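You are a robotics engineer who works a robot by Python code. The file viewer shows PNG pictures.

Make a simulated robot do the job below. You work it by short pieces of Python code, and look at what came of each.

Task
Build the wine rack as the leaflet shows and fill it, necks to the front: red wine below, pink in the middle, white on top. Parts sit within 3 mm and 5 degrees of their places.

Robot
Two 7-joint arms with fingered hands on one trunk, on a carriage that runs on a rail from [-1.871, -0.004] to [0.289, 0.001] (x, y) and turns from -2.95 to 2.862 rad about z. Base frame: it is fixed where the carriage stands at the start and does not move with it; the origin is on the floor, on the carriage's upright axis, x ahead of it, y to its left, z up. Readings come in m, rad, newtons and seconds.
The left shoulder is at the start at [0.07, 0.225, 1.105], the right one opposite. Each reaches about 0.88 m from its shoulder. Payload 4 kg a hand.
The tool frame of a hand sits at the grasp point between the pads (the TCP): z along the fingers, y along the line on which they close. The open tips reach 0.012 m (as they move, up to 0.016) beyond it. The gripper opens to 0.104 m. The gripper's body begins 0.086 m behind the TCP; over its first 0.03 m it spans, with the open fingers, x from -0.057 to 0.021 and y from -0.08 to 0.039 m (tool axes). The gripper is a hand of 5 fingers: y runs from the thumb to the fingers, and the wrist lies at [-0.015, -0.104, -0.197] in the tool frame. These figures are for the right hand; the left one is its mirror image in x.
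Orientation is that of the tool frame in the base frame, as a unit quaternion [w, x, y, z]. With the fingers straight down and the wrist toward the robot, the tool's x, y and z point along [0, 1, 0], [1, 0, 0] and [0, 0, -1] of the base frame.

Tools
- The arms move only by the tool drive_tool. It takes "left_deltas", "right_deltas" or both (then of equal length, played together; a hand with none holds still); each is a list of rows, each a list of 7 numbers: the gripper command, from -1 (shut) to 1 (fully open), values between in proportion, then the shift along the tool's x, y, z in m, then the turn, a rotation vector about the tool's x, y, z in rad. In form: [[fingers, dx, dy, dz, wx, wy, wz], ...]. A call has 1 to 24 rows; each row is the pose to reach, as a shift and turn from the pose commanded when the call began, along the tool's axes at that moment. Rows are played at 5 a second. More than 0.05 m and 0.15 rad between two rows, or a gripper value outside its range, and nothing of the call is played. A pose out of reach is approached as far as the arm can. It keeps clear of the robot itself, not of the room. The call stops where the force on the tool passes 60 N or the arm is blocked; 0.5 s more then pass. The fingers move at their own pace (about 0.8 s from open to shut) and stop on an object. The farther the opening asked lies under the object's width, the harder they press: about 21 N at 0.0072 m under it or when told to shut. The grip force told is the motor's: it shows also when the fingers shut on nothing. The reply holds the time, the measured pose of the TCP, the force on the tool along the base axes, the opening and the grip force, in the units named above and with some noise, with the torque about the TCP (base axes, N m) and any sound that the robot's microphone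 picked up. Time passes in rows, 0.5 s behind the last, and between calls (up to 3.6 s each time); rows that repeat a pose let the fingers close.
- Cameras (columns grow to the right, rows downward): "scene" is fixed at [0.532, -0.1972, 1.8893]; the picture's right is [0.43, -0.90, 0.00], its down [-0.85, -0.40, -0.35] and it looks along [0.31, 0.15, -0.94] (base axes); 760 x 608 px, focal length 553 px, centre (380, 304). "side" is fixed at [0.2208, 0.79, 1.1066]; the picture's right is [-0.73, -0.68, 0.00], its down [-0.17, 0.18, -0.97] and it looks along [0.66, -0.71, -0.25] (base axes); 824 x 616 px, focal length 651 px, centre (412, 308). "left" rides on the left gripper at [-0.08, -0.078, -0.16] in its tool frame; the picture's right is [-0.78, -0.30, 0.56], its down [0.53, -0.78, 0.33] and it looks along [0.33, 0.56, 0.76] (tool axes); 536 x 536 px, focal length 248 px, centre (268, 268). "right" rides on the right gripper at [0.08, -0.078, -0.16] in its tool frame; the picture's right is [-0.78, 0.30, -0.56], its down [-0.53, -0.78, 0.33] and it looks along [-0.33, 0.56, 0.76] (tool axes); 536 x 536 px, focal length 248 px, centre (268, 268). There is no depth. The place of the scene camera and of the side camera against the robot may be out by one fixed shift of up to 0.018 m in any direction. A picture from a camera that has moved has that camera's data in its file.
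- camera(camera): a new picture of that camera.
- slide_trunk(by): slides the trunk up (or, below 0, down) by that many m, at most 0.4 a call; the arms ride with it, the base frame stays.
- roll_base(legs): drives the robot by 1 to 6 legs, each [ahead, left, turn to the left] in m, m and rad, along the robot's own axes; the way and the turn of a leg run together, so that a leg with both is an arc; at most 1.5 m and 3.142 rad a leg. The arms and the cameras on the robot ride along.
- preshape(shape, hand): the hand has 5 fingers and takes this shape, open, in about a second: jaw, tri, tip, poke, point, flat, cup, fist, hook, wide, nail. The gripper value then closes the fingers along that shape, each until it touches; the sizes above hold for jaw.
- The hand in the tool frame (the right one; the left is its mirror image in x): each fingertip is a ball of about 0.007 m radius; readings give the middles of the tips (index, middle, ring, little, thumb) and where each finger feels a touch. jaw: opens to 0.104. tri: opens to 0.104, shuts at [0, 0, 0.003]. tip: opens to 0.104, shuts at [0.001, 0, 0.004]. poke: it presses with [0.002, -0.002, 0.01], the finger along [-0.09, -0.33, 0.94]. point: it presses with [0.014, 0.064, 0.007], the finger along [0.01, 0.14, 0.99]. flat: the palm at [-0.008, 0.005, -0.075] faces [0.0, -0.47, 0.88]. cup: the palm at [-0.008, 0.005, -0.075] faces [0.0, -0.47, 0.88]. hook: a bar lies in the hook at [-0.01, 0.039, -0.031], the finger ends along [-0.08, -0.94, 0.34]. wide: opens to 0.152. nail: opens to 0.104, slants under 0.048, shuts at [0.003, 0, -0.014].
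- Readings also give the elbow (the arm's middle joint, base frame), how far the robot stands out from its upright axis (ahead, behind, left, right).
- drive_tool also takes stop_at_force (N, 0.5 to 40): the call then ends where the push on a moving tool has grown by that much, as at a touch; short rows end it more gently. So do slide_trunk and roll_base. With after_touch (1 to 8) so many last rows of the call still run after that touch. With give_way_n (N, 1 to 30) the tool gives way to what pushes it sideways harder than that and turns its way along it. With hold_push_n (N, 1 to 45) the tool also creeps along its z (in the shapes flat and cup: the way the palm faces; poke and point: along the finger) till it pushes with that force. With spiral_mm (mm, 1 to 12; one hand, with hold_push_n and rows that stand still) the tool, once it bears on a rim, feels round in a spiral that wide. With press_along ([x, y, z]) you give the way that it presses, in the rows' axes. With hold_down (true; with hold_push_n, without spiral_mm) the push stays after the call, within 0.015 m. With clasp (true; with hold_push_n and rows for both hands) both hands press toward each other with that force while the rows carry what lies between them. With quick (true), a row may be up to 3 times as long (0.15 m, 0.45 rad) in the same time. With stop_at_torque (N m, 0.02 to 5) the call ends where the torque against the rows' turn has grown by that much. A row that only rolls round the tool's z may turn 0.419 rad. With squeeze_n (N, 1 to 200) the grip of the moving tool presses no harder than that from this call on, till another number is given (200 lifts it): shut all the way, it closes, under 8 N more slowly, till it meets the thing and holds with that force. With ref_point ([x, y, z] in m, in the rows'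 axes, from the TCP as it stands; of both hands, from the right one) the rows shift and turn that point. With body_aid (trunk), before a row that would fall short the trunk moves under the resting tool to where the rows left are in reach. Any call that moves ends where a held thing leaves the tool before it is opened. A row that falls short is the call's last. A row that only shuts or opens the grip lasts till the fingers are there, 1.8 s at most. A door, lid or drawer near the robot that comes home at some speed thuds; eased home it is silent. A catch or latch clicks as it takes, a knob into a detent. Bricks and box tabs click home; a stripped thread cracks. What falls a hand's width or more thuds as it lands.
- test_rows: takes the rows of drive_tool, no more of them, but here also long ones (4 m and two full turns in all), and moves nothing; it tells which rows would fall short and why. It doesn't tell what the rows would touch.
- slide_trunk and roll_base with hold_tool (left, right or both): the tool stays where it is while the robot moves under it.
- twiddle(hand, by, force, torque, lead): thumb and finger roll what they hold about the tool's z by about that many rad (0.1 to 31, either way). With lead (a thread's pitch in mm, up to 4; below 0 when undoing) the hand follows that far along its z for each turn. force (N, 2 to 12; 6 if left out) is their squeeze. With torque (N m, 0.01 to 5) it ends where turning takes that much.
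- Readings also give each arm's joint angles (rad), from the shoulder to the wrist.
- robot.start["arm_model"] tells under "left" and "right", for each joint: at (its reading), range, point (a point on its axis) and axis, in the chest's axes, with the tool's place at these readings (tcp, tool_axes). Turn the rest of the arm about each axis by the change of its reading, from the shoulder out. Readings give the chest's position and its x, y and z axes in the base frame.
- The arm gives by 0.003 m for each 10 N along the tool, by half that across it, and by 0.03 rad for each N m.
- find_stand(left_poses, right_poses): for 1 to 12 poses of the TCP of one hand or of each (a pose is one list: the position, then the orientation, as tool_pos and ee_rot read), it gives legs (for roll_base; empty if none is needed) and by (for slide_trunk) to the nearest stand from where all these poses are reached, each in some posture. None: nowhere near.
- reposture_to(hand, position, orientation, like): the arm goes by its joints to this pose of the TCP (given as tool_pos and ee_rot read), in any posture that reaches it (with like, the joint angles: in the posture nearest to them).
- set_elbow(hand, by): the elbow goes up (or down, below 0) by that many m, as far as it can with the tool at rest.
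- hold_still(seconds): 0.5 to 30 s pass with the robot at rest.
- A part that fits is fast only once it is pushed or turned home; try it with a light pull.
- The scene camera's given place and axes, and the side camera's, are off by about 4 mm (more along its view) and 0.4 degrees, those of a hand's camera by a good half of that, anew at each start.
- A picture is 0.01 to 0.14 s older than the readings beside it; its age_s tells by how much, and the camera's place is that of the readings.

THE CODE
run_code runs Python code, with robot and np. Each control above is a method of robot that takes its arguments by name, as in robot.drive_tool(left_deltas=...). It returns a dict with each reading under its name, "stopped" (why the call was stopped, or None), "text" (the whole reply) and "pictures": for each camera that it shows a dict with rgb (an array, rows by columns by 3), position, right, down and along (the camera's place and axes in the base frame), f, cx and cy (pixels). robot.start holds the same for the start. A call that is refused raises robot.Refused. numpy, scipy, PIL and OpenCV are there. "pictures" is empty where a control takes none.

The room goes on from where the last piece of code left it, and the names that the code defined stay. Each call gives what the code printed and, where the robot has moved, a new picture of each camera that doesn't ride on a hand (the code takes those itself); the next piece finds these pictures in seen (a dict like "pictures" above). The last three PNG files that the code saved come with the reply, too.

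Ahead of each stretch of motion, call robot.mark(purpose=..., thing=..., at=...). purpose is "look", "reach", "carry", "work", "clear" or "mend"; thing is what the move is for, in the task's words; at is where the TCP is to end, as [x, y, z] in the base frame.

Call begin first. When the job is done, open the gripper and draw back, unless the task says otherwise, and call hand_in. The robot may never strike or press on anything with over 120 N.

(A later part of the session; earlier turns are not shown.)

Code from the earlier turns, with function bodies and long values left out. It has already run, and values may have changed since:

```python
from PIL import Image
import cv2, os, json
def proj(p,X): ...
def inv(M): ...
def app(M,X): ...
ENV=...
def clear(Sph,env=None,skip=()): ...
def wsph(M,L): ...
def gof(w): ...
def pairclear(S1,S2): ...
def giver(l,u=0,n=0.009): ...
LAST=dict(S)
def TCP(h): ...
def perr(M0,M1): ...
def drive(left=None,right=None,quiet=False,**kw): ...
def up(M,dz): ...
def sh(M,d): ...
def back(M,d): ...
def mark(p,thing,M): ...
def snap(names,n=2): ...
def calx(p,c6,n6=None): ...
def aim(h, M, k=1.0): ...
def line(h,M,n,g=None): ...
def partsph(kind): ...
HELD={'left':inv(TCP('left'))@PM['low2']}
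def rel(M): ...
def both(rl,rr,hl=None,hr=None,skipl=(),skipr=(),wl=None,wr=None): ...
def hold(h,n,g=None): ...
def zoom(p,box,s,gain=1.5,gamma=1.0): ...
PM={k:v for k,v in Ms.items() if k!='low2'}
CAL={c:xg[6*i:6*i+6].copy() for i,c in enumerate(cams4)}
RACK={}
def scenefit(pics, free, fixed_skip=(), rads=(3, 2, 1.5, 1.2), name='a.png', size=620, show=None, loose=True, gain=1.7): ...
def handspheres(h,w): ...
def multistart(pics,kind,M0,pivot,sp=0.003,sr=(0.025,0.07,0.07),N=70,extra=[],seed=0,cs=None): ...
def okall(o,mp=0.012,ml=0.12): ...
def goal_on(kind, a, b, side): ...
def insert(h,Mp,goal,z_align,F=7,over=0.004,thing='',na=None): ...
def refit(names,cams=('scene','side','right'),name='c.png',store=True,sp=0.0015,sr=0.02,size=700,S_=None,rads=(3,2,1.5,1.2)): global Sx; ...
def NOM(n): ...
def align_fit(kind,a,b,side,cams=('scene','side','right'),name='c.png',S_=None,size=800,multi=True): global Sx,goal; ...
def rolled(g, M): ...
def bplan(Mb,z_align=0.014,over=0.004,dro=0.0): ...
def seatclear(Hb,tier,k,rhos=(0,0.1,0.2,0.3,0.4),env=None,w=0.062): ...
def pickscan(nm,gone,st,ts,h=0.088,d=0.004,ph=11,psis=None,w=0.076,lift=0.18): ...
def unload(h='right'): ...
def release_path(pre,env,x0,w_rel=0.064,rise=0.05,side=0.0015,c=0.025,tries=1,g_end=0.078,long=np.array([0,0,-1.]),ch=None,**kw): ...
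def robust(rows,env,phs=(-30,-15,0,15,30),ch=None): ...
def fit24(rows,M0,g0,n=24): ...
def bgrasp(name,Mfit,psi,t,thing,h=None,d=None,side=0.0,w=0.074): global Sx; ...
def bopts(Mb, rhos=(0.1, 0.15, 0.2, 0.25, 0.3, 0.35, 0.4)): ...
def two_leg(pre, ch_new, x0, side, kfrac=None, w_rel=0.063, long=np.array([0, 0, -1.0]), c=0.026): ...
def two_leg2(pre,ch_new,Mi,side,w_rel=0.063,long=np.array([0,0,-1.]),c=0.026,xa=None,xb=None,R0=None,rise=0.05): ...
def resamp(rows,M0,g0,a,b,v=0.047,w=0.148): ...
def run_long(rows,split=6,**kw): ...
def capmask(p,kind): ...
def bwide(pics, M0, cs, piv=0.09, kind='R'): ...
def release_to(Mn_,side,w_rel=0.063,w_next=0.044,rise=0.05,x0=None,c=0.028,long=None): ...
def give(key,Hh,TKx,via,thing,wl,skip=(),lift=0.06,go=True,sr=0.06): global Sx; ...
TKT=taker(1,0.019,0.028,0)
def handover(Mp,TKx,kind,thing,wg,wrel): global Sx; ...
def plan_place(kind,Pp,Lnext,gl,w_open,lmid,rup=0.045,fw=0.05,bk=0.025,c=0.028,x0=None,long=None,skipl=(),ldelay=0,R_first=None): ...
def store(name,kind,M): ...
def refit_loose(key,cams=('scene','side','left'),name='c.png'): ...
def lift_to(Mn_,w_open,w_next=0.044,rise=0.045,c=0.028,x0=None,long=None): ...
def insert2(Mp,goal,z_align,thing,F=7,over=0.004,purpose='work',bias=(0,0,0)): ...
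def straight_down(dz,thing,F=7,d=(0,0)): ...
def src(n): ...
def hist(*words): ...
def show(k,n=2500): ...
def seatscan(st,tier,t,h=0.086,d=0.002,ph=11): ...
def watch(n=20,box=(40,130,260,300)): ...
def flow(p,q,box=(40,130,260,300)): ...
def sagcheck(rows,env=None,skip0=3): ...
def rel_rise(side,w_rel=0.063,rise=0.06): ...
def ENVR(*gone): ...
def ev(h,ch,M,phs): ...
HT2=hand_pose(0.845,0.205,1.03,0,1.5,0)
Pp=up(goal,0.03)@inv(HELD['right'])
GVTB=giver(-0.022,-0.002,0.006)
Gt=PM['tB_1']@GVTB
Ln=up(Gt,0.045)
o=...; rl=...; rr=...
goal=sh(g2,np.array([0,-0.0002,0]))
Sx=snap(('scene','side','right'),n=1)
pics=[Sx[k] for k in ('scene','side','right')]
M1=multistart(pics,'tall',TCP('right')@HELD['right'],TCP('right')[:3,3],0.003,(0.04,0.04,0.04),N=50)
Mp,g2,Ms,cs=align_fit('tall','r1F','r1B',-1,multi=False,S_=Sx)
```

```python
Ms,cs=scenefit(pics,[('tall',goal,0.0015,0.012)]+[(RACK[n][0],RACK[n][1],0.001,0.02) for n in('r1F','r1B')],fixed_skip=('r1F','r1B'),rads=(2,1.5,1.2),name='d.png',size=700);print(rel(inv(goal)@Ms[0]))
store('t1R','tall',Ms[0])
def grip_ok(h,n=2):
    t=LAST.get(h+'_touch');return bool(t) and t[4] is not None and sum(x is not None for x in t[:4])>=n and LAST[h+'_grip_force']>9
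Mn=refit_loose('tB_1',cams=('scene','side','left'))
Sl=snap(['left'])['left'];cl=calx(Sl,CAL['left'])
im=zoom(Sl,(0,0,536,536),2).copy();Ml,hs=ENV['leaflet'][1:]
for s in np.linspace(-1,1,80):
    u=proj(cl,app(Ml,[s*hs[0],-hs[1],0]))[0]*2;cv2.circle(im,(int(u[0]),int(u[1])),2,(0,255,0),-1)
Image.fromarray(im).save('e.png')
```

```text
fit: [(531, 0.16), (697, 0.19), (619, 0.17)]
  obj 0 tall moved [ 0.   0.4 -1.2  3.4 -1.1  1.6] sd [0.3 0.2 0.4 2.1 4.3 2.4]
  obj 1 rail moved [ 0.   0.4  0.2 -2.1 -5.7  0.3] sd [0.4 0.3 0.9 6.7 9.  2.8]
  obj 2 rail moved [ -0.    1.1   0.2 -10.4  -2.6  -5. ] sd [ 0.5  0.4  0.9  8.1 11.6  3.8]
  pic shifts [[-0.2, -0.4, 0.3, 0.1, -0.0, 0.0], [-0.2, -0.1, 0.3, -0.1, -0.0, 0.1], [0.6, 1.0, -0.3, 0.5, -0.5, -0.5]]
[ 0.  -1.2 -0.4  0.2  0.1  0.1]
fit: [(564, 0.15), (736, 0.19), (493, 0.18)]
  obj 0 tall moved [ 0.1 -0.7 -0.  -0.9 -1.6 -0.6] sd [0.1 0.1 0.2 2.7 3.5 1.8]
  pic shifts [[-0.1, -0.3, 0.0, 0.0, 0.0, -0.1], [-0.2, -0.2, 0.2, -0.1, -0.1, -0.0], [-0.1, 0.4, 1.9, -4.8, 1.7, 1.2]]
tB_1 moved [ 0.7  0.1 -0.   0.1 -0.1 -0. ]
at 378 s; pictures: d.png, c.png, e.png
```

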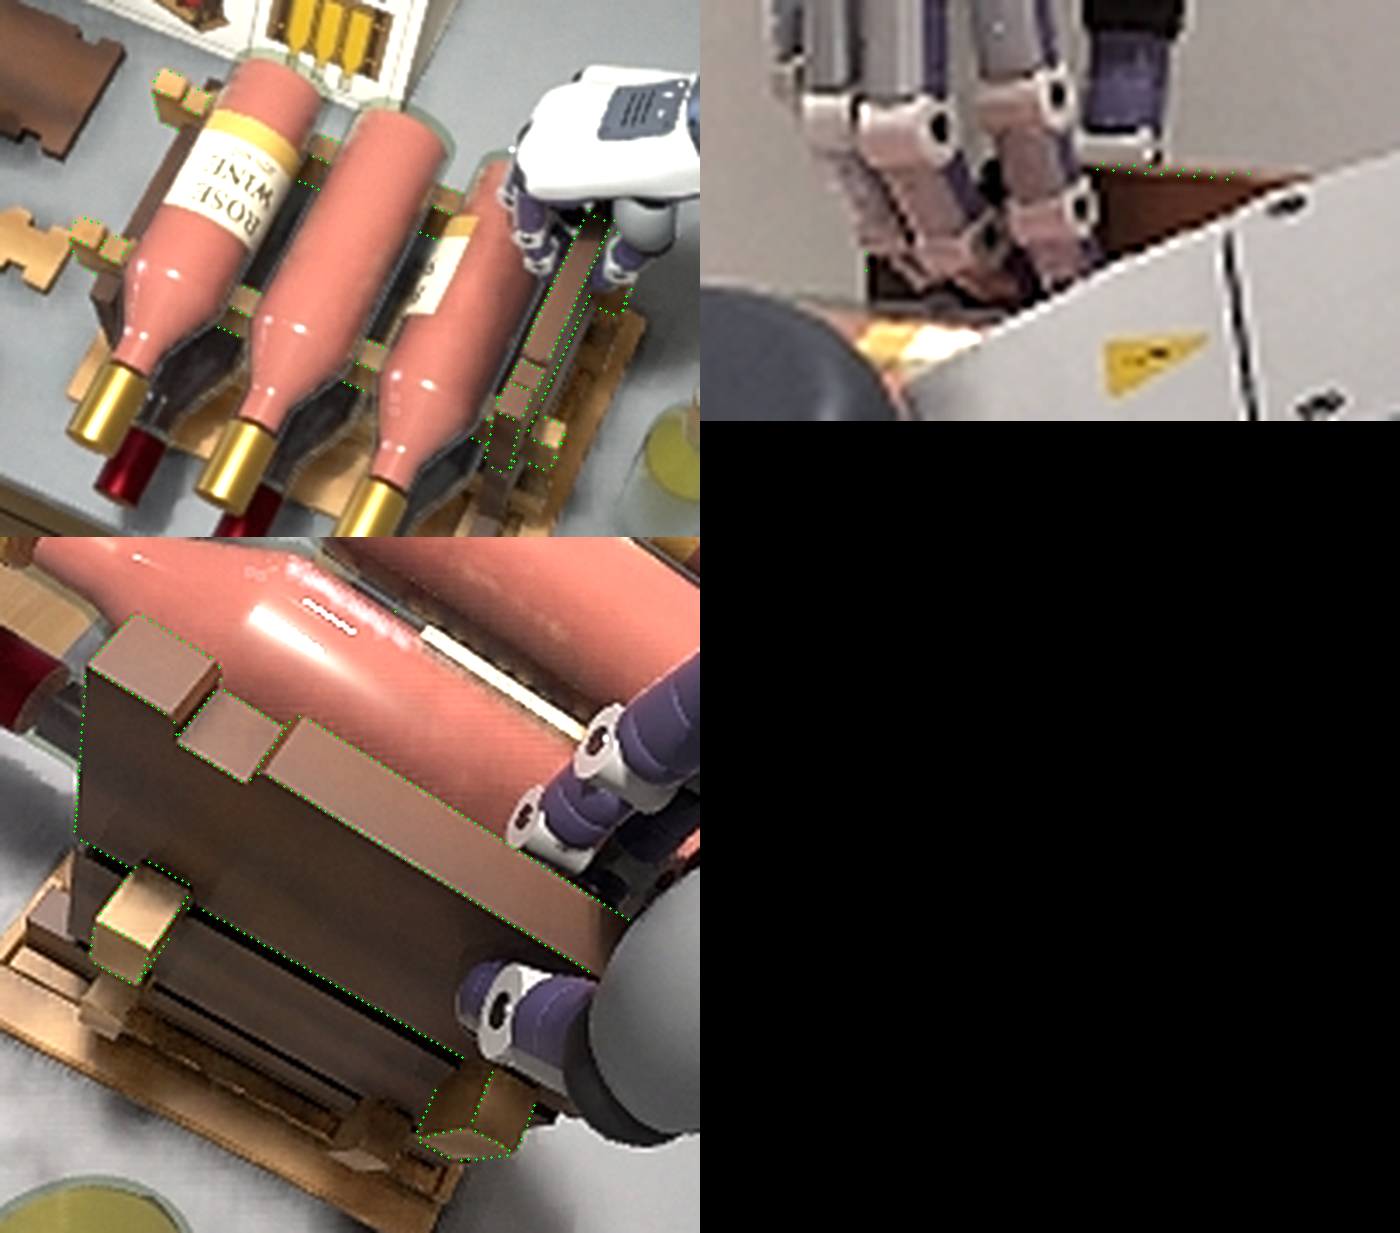

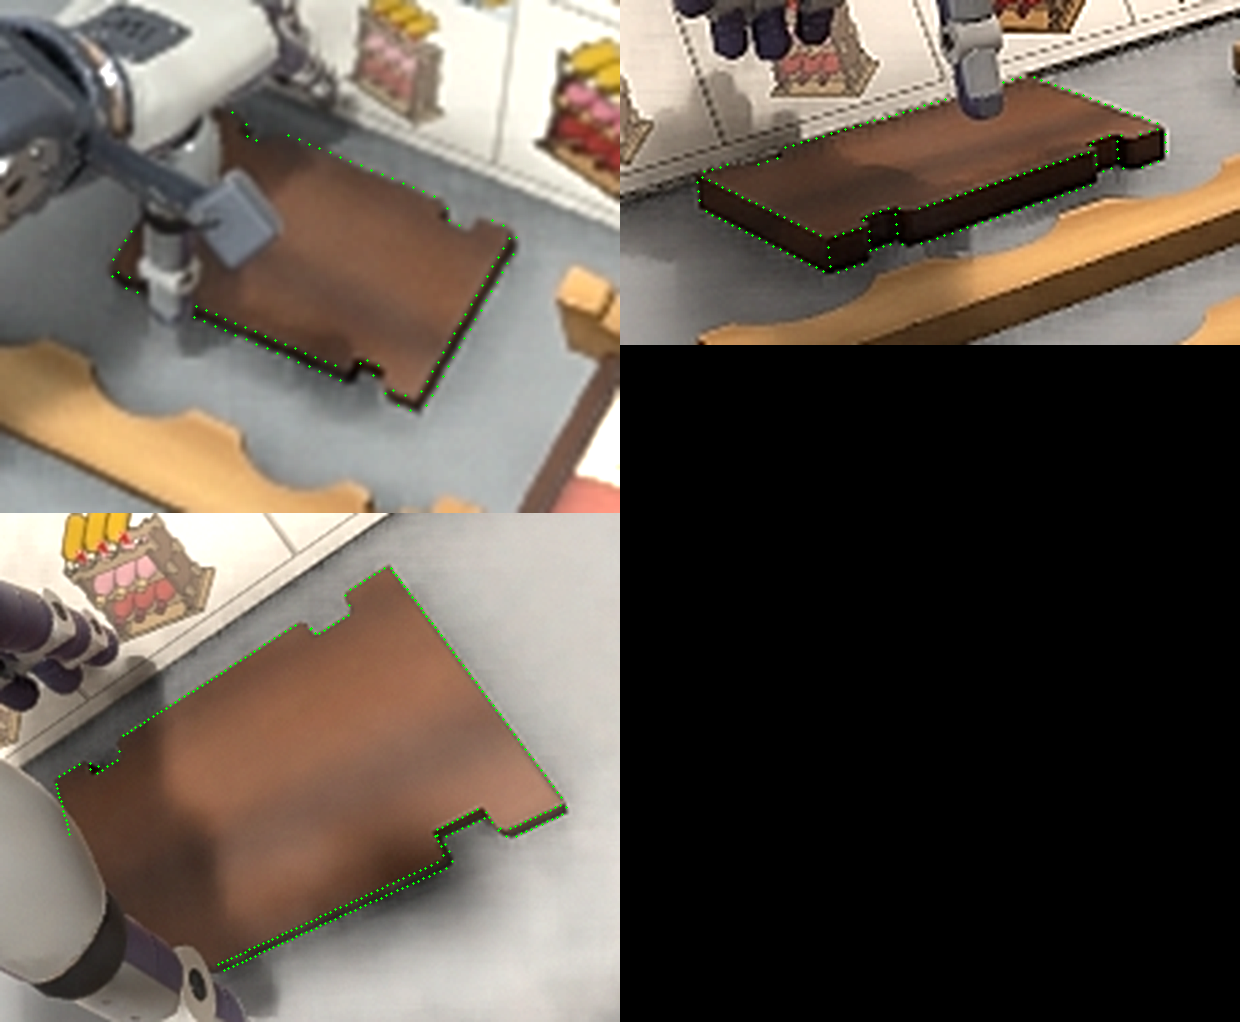

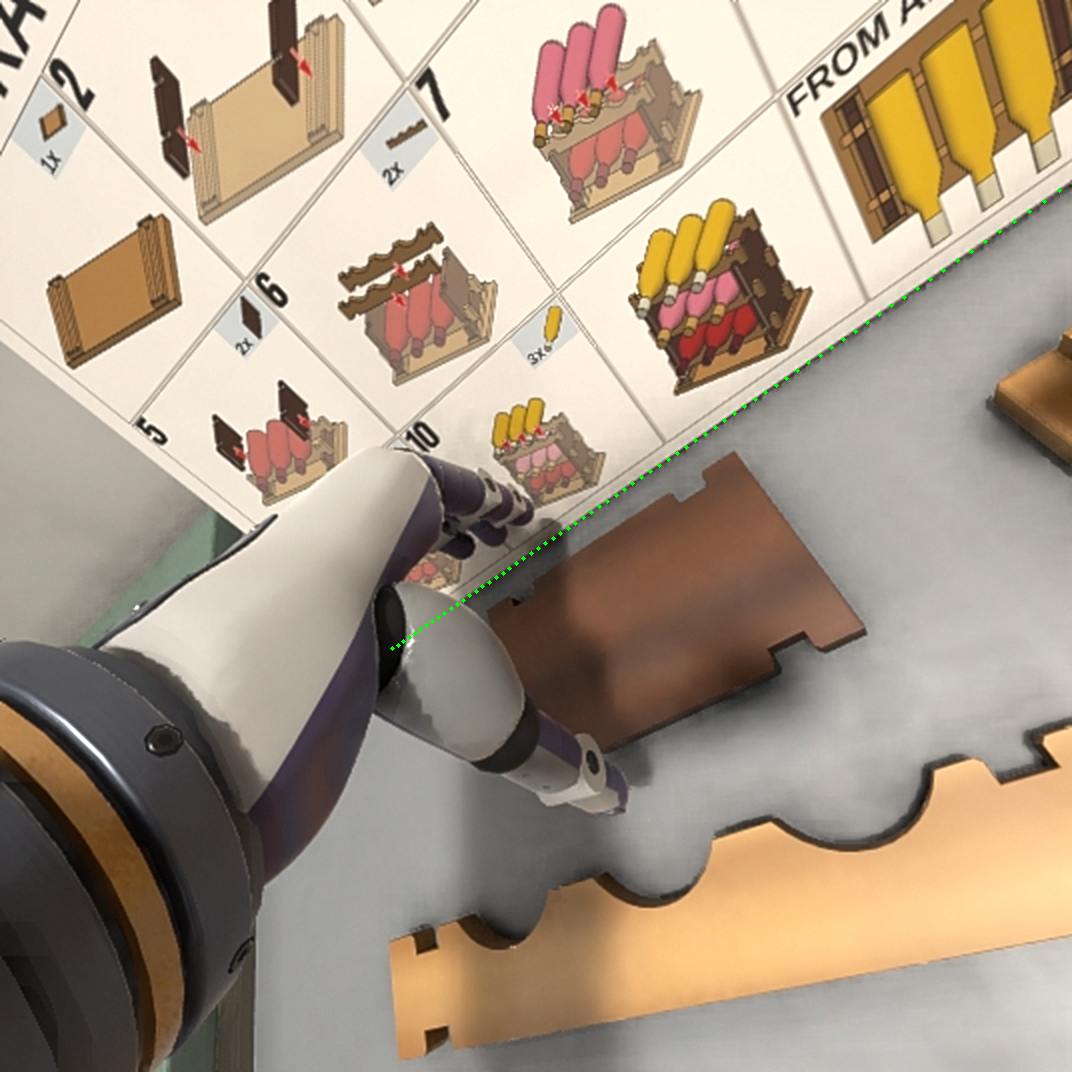

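```python
Gt=Mn@GVTB;Gc=aim('left',Gt,0.7);print(clear(wsph(Gt,handspheres('left',0.104)),None,('tB_1','table')))
Tw=back(HT2@TKT,0.05);rr=lift_to(Tw,0.036,rise=0.04)
rl=hold('left',3)+line('left',Gc,6)+[(Gc,-1.0)]*6
o=both(rl,rr,skipl=('tB_1','table'),wl=0.104);ce=[int(clear(a[1])[0]*1000) for a in o[1]];print(okall(o),ce,len(rr))
assert okall(o) and min(ce)>=6
mark('reach','second tall board of the top tier',Gt)
r=drive(left=rl,right=rr);HELD.pop('right',None);print(grip_ok('left'),np.round(perr(Gt,TCP('left')),1))
Ms,cs=refit(('t1R',),name='d.png',size=500)
Mn=refit_loose('tB_1',cams=('side','left'))
```

```text
(0.004271048176098012, 'leaflet', 10)
open clear (0.003712045485131297, 'P2', 10) (0.010009421289630657, 't1R', 40)
opt cost 0.885 minclear 0.028 [ 0.014  0.012  0.024  0.034  0.016  0.028  0.011 -0.008 -0.031  0.032 -0.002]
left n 18 err 0.0000 lim 0.79 | hand 0.003 leaflet s10 r8 | arm 0.151 r1_1 s8 r8 | q [ 1.11  0.38 -1.08  0.97  0.87 -0.94  0.32] elb [0.56 0.41 0.98]
right n 18 err 0.0000 lim 0.43 | hand 0.004 P2 s10 r0 | arm 0.112 W3 s4 r0 | q [ 2.26  0.02 -1.96  1.27  1.77 -1.36  1.38] elb [ 0.66 -0.13  1.32]
pair [0.283, 0.283, 0.283, 0.287, 0.292, 0.276, 0.262, 0.249, 0.233, 0.214, 0.197, 0.181, 0.168, 0.157, 0.149, 0.142, 0.138, 0.137]
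test: ['every row is in reach']
True [3, 3, 3, 10, 17, 26, 43, 67, 75, 86, 89, 95, 103, 112, 120, 129, 134, 137] 18
Traceback (most recent call last):
  File "code226", line 6, in <module>
    assert okall(o) and min(ce)>=6
           ^^^^^^^^^^^^^^^^^^^^^^^
AssertionError
at 380 s; pictures: scene, side
```

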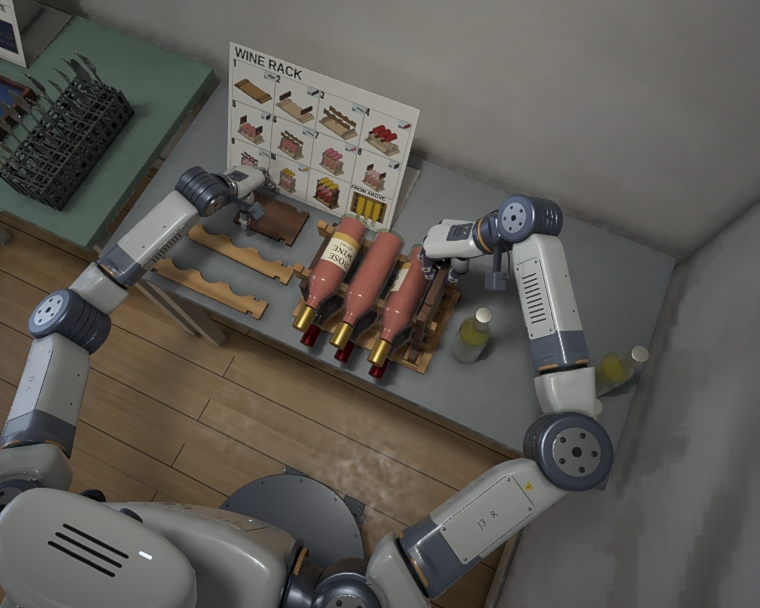

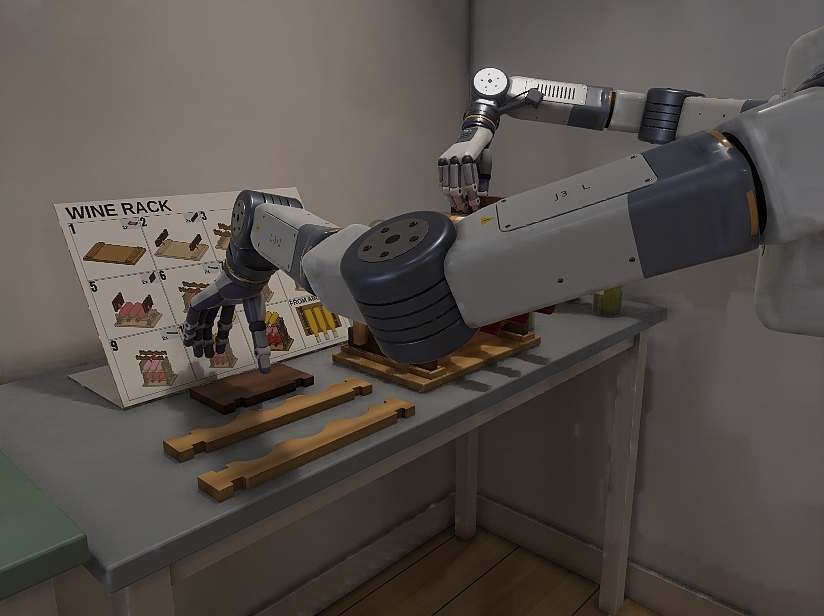

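```python
rr=lift_to(Tw,0.031,rise=0.04,x0=[0.014,0.012,0.024,0.034,0.016,0.028,0.011,-0.008,-0.031,0.032,-0.002])
o=both(rl,rr,skipl=('tB_1','table'),wl=0.104);ce=[int(clear(a[1])[0]*1000) for a in o[1]];print(okall(o),ce,len(rr))
assert okall(o) and min(ce)>=4
mark('reach','second tall board of the top tier',Gt)
r=drive(left=rl,right=rr);HELD.pop('right',None);print(grip_ok('left'),np.round(perr(Gt,TCP('left')),1))
Ms,cs=refit(('t1R',),name='d.png',size=500)
Mn=refit_loose('tB_1',cams=('side','left'))
```

```text
open clear (0.0049376144396274975, 'P2', 10) (0.007516812329872186, 't1R', 40)
opt cost 0.885 minclear 0.028 [ 0.014  0.014  0.026  0.034  0.016  0.025  0.012 -0.008 -0.03   0.032 -0.002]
left n 18 err 0.0000 lim 0.79 | hand 0.003 leaflet s10 r8 | arm 0.151 r1_1 s8 r8 | q [ 1.11  0.38 -1.08  0.97  0.87 -0.94  0.32] elb [0.56 0.41 0.98]
right n 18 err 0.0000 lim 0.43 | hand 0.005 P2 s10 r0 | arm 0.112 W3 s4 r0 | q [ 2.26  0.02 -1.96  1.27  1.77 -1.36  1.38] elb [ 0.66 -0.13  1.32]
pair [0.284, 0.284, 0.284, 0.288, 0.292, 0.277, 0.262, 0.249, 0.234, 0.214, 0.197, 0.181, 0.167, 0.157, 0.148, 0.141, 0.138, 0.137]
test: ['every row is in reach']
True [4, 4, 4, 7, 16, 26, 44, 68, 75, 86, 89, 94, 102, 111, 119, 128, 134, 137] 18
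t 386.0 stopped: None | base [0.2813, 0.0008, 0.227] z 1.1132
  * left_touch : [[-0.0062, 0.0469, -0.0002], [0.0109, 0.049, 0.0045], None, None, [-0.0001, -0.0435, 0.0003]]
  * left joints allow a turn about the tool's z of : [0.698, -1.222]
  * right joints allow a turn about the tool's z of : [0.698, -2.269]
  left [0.9805, 0.3294, 0.7723] err [-0.5  0.1  2.  10.2  2.2  6.9] F [-0.3, 0.1, 2.2] Tq [0.03, -0.11, 0.01] open 0.0855 grip 21.1 
     q [ 1.11  0.38 -1.07  0.98  0.85 -0.96  0.33] elb [0.5609, 0.4089, 0.9762] sw -27
  right [0.8499, 0.1859, 1.1048] err [-0.6 -0.1 -3.  -2.8 -5.8  0.1] F [-0.1, -0.3, -0.2] Tq [0.02, 0.01, 0.0] open 0.0423 grip 0.0 
     q [ 2.24  0.03 -1.94  1.28  1.73 -1.38  1.4 ] elb [0.6653, -0.1335, 1.3177] sw 38
True [0.  0.7 1.3 2.3 0.2 4.9]
fit: [(257, 0.15), (595, 0.2), (518, 0.19)]
  obj 0 tall moved [ 0.2 -0.2  0.6 -0.4 -0.8 -4.8] sd [0.4 0.4 0.4 6.2 6.3 5.3]
  pic shifts [[-0.2, -0.6, 0.2, -0.0, 0.0, -0.1], [-0.8, 0.2, 0.4, -0.3, -0.2, -0.0], [0.5, 0.1, 1.0, 1.3, -1.2, 2.0]]
t1R vs stored [ 0.2  0.6  0.2 -0.  -0.3  0. ] vs nominal [-0.6  1.  -0.7  0.2 -0.2  0.1]
fit: [(633, 0.15), (427, 0.2)]
  obj 0 tall moved [-1.5  1.1 -0.3  3.7 11.1 -1. ] sd [0.1 0.1 0.2 2.6 3.4 1.6]
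  pic shifts [[-0.6, 0.2, 0.5, -0.2, 0.1, 0.0], [0.7, -0.9, 0.1, 1.0, 1.7, 2.2]]
tB_1 moved [-1.1 -1.5 -0.3 -0.6  0.2 -0.1]
at 386 s; pictures: scene, side, d.png, c.png
```

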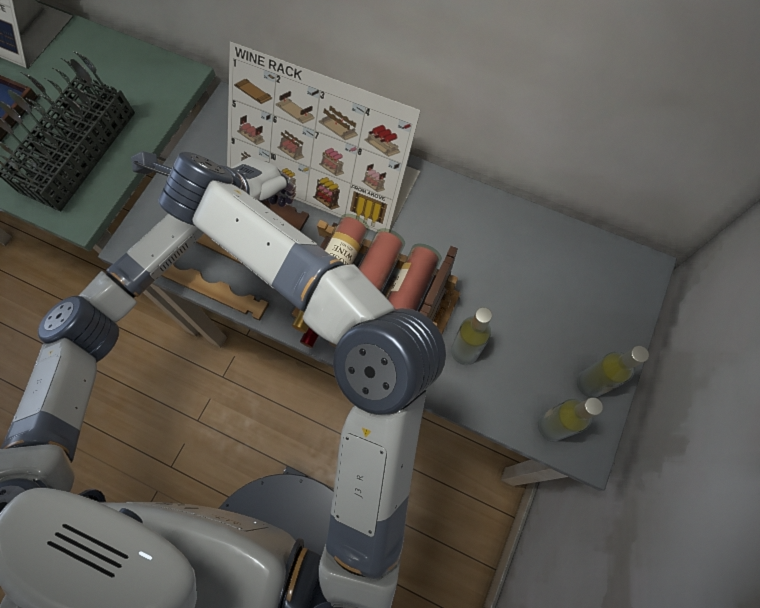

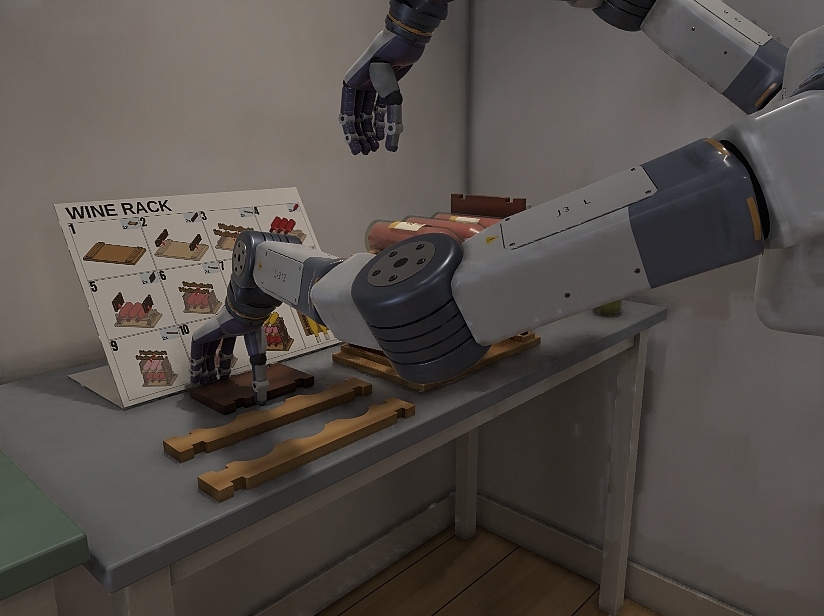

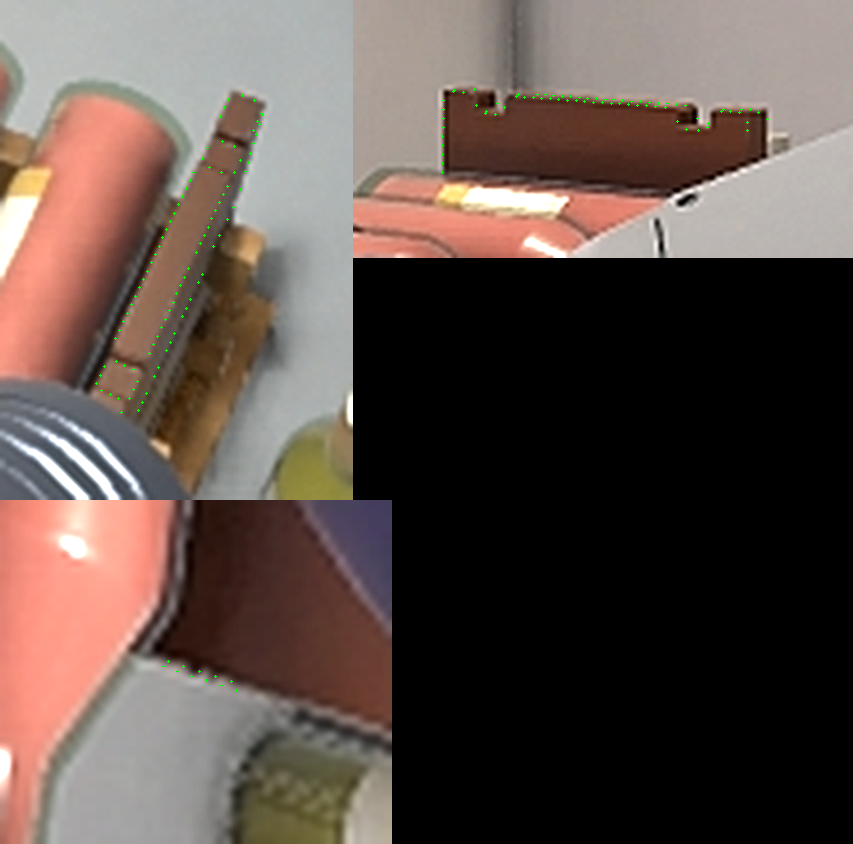

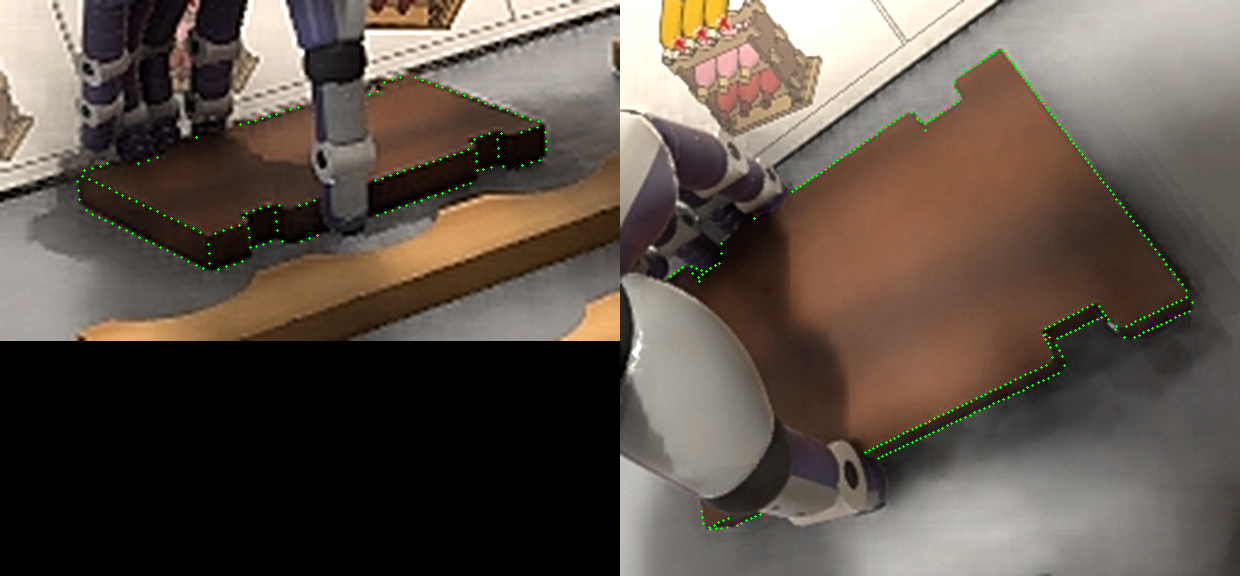

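```python
Mp=give('tB_1',HT2,TKT,[0.88,0.325,0.945,0.45],'second tall board of the top tier',0.09,skip=('leaflet',))
print(rel(inv(HT2)@Mp))
```

```text
left n 15 err 0.0000 lim 0.41 | hand 0.027 r2_1 s40 r0 | arm 0.159 r1_1 s8 r0 | q [ 0.23  0.33 -0.48  2.05 -1.46 -0.37  1.68] elb [0.37 0.36 0.8 ]
right n 15 err 0.0000 lim 0.44 | hand 0.137 P3 s20 r0 | arm 0.265 t1R s4 r0 | q [ 2.24  0.03 -1.93  1.27  1.74 -1.38  1.39] elb [ 0.66 -0.13  1.32]
pair [0.127, 0.108, 0.082, 0.078, 0.075, 0.085, 0.104, 0.124, 0.105, 0.084, 0.066, 0.05, 0.037, 0.032, 0.026]
test: ['every row is in reach']
[0.319 0.299 0.269 0.243 0.219 0.187 0.155 0.126 0.102 0.081 0.063 0.047 0.035 0.029 0.029]
env [0.027 0.035 0.054 0.069 0.085 0.087 0.086 0.079 0.065 0.049 0.035 0.028 0.032 0.04  0.038]
t 389.5 stopped: None | base [0.2814, 0.0008, 0.227] z 1.1128
  * left_touch : [[-0.0066, 0.0467, -0.0002], [0.0107, 0.0474, 0.0036], None, None, [-0.0004, -0.0428, 0.0007]]
  * left joints allow a turn about the tool's z of : [5.061, -0.873]
  left [0.8391, 0.223, 1.0293] err [ 1.6 -3.7 -1.1  9.6  7.1  4.7] F [0.3, -0.5, -1.0] Tq [0.02, 0.0, -0.02] open 0.0854 grip 20.9 
     q [ 0.24  0.34 -0.5   2.06 -1.42 -0.39  1.64] elb [0.3718, 0.36, 0.8028] sw -63
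multi [ -3.9  -1.3  -0.4  18.6 -34.5   2.3] [0.76 0.76 0.75 0.71 0.64 0.59 0.51 0.44 0.37]
fit: [(0, None), (62, 0.14), (127, 0.06), (49, 0.11)]
  moved [-0.8  0.2 -0.3  0.3 17.4  2. ] sd [0.8 0.7 0.7 2.9 4.9 3.8]
  change in part frame [ 1.1 -1.2  4.6  1.   0.3 -1.1]
[ 4.7 -2.4  2.8  0.6  0.6 -1.6]
at 389 s; pictures: scene, side, c.png
```

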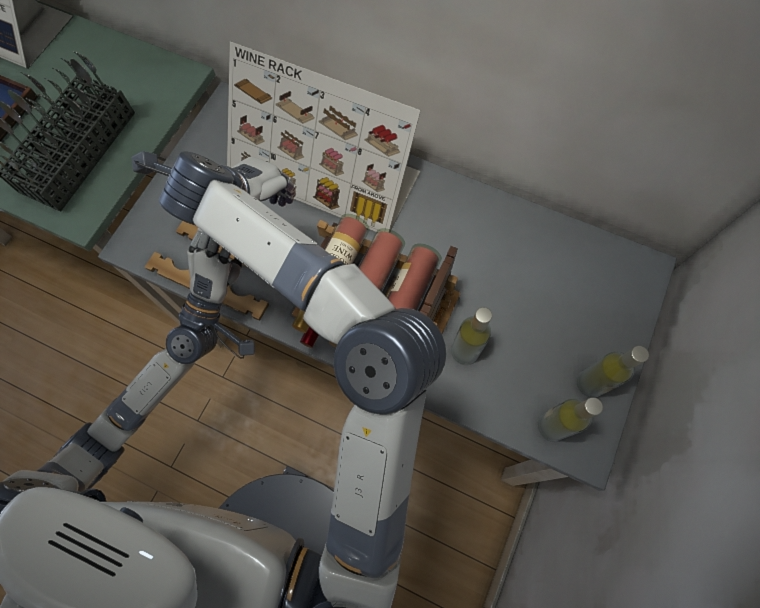

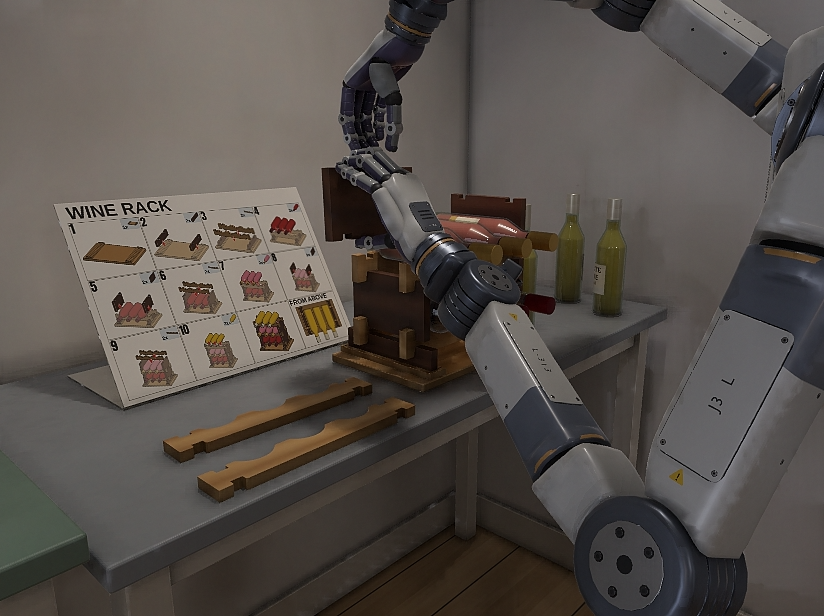

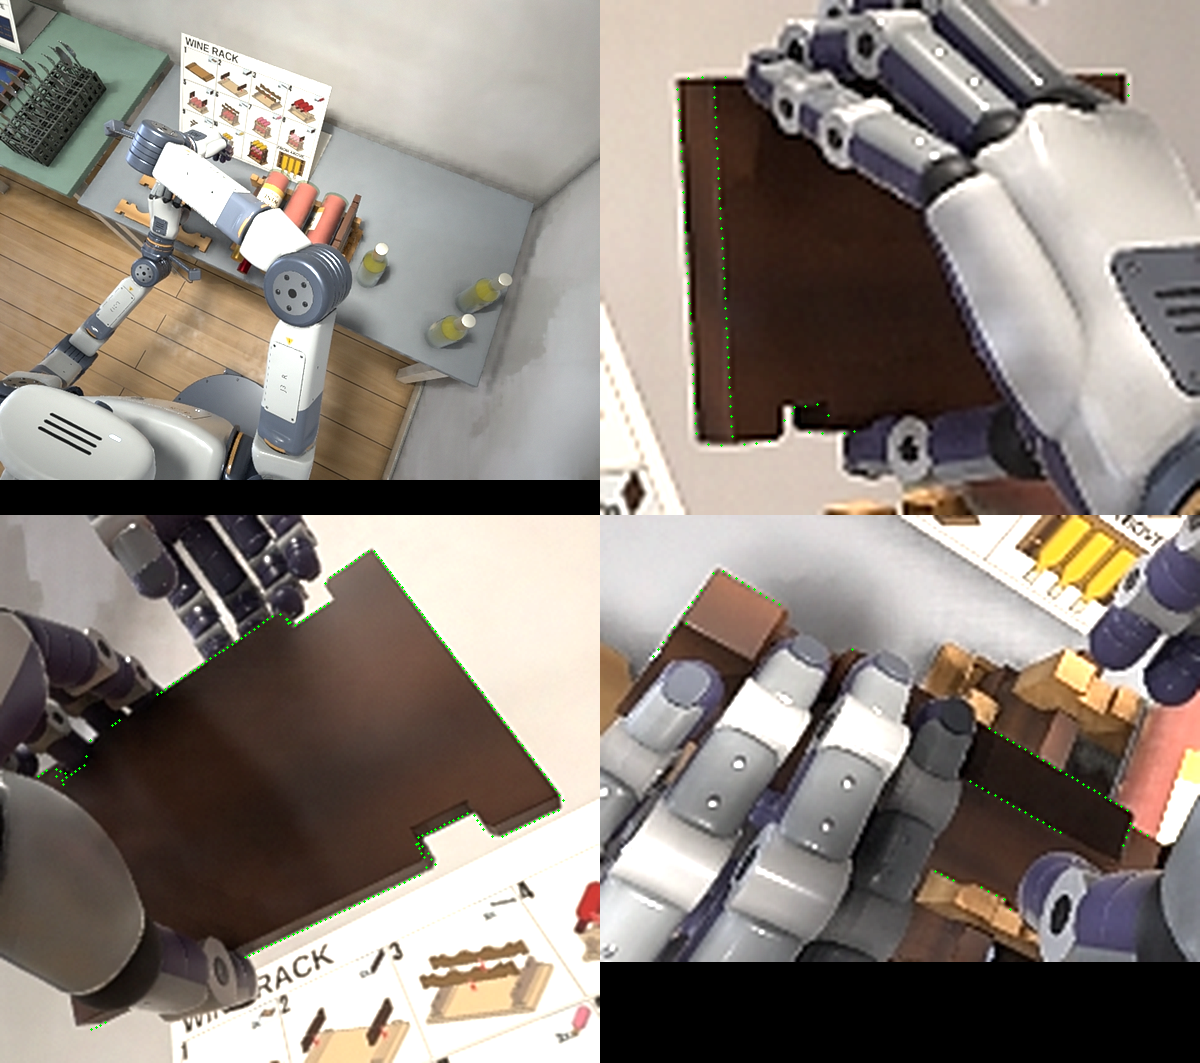

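```python
Mp=sh(Mp,np.array([0.001,0,0.001]));Tm=Mp@TKT
g_=[pairclear(wsph(Tm,handspheres('right',0.012)),wsph(TCP('left'),handspheres('left',w))) for w in (0.09,0.104)];print(g_)
assert min(g_)>0.004
Mp=handover(Mp,TKT,'tall','second tall board of the top tier',0.09,0.104)
print(pairclear(wsph(Mp,partsph('tall')),wsph(TCP('left'),handspheres('left',0.104))))
```

```text
[np.float64(0.015996167088343387), np.float64(0.01577397279946499)]
hand gap 0.016 corr [  2.5   6.8  -1.6 -34.    4.2  -6.1]
t 392.7 stopped: None | base [0.2814, 0.0008, 0.227] z 1.1132
  * left_mean force : [0.13, 0.39, -1.18]
  * left_touch : [[-0.006, 0.0471, 0.0002], [0.0113, 0.0465, 0.0047], None, None, [0.0004, -0.0421, 0.0015]]
  * right_mean force : [-0.33, -0.71, 0.1]
  * right_touch : [[0.0067, 0.0047, 0.0042], [-0.0104, 0.0034, 0.004], [-0.0271, 0.0022, 0.0011], [-0.0416, 0.0023, -0.0119], [0.0, -0.0095, 0.0027]]
  * right joints allow a turn about the tool's z of : [1.047, -2.443]
  right [0.8448, 0.1791, 1.0566] err [ -0.2  -1.5  -1.9 -10.8  -6.9   3.6] F [0.4, -0.6, -0.7] Tq [-0.02, -0.03, 0.1] open 0.0071 grip 12.4 
     q [ 2.2   0.08 -1.98  1.43  1.66 -1.28  1.52] elb [0.6735, -0.1474, 1.3061] sw 38
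  left 0.0854 20.6 [0.0, 0.4, -1.0]
released: left 0.0962 right 0.0073 12.0 [[0.0059, 0.0059, 0.0043], [-0.0103, 0.0036, 0.0044], [-0.0267, 0.0034, -0.0002], [-0.0407, 0.0008, -0.0133], [-0.0012, -0.0088, 0.0031]]
multi [ -1.8   0.7   1.8 -71.1  21.9  13.7] [0.79 0.75 0.69 0.66 0.64 0.63 0.56 0.4  0.32]
fit: [(0, None), (68, 0.14), (188, 0.12), (59, 0.14)]
  moved [ 1.5 -0.  -0.5  7.9 -2.5  3.1] sd [0.7 0.7 0.7 2.8 3.8 3.2]
  change in part frame [ 1.5 -0.2  1.1 -0.8  0.7  3.8]
in hand [-1.7  0.4  0.6 -0.9  2.9 -5.6]
0.0041669155845232425
at 398 s; pictures: scene, side, c.png
```

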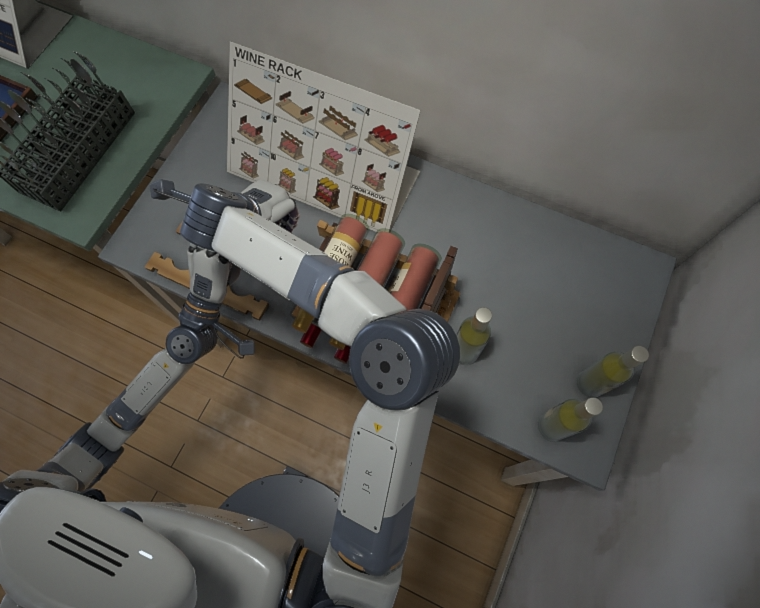

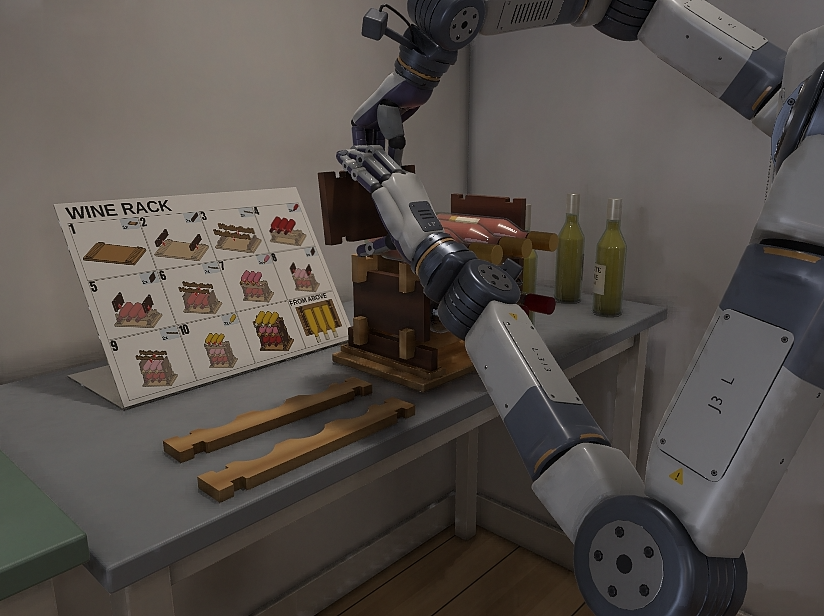

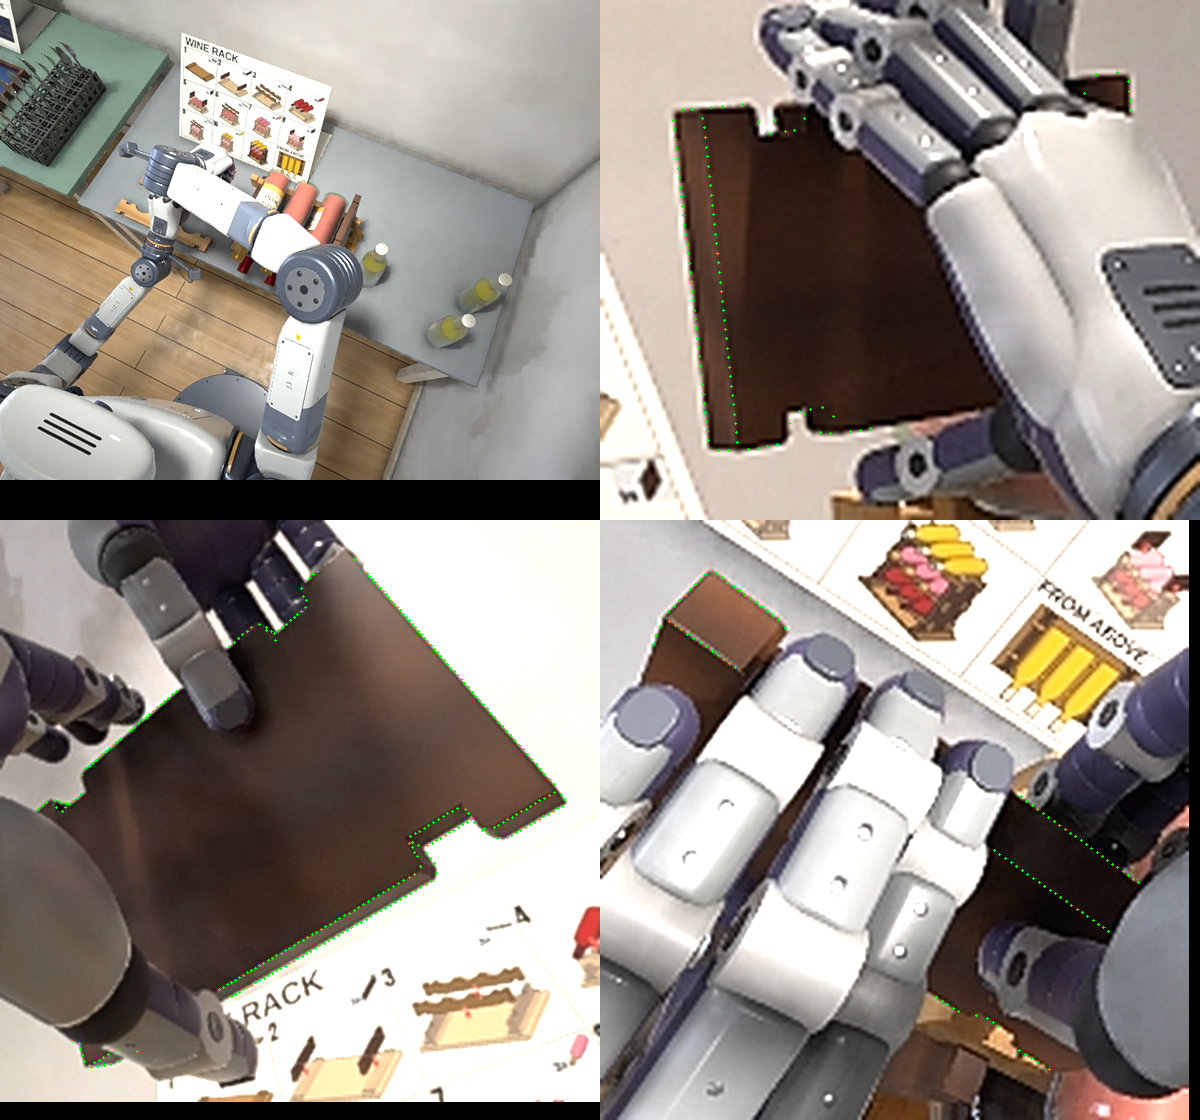

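```python
goal=goal_on('tall','r1F','r1B',1);print(goal[:3,3],rel(inv(NOM('t1L'))@goal));Pp=sh(up(goal,0.03)@inv(HELD['right']),np.array([-0.001,0.002,0.002]))
GVR0=giver(-0.0345,0.0025,0.0062);Gr=PM['r2_1']@GVR0;Ln=up(Gr,0.04)
rl,rr,o=plan_place('tall',Pp,Ln,gof(0.068),0.104,[0.82,0.34,0.96],fw=0.08,bk=0.03,rup=0.055,x0=[0,0,0.03,0,0,0.04,0,0,0,0,0],c=0.03)
print(np.round([m[:3,3] for m,g in rr],3));print([np.round(a[2],2).tolist() for a in o[0]])
```

```text
[0.892  0.1169 0.9688] [-1.1  1.5  0.2  0.  -0.5  0. ]
opt cost 0.695 minclear 0.018 [ 0.006  0.018  0.047  0.006  0.006  0.001  0.009  0.009 -0.02   0.017  0.016]
left n 17 err 0.0000 lim 0.27 | hand 0.033 r2_1 s40 r15 | arm 0.181 table s9 r0 | q [ 1.03  0.76 -1.05  1.51  0.92 -1.07  0.44] elb [0.47 0.5  0.99]
right n 17 err 0.0000 lim 0.49 | hand 0.012 P3 s87 r16 | arm 0.117 t1R s4 r16 | q [ 1.72  0.34 -1.49  1.02  2.11 -1.29 -0.76] elb [ 0.74 -0.22  1.16]
pair [0.022, 0.046, 0.062, 0.046, 0.029, 0.028, 0.052, 0.081, 0.11, 0.132, 0.142, 0.134, 0.134, 0.142, 0.145, 0.145, 0.145]
test: ['every row is in reach']
part-left [0.022 0.057 0.062 0.046 0.029 0.028 0.052 0.081 0.11  0.132 0.142 0.134 0.134 0.142 0.145 0.145 0.145]
env r [31, 23, 23, 29, 34, 38, 40, 40, 40, 39, 38, 37, 38, 38, 21, 13, 11]
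env l [78, 88, 92, 101, 115, 133, 149, 157, 149, 133, 117, 102, 88, 70, 46, 32, 32] True 17
[[0.856 0.176 1.058]
 [0.878 0.167 1.057]
 [0.895 0.161 1.064]
 [0.897 0.161 1.073]
 [0.9   0.16  1.079]
 [0.902 0.158 1.084]
 [0.904 0.155 1.086]
 [0.906 0.152 1.087]
 [0.907 0.148 1.087]
 [0.909 0.143 1.086]
 [0.91  0.138 1.084]
 [0.911 0.132 1.083]
 [0.911 0.127 1.082]
 [0.912 0.121 1.08 ]
 [0.912 0.119 1.055]
 [0.912 0.119 1.037]
 [0.912 0.119 1.028]]
[[0.36, 0.36, 0.8], [0.34, 0.37, 0.8], [0.34, 0.37, 0.8], [0.34, 0.4, 0.81], [0.34, 0.43, 0.84], [0.35, 0.47, 0.87], [0.35, 0.5, 0.9], [0.35, 0.52, 0.94], [0.36, 0.54, 0.96], [0.37, 0.54, 0.98], [0.39, 0.54, 0.99], [0.41, 0.54, 0.99], [0.43, 0.53, 1.0], [0.46, 0.51, 1.0], [0.47, 0.51, 0.99], [0.47, 0.5, 0.99], [0.47, 0.5, 0.99]]
at 400 s; pictures: scene, side
```

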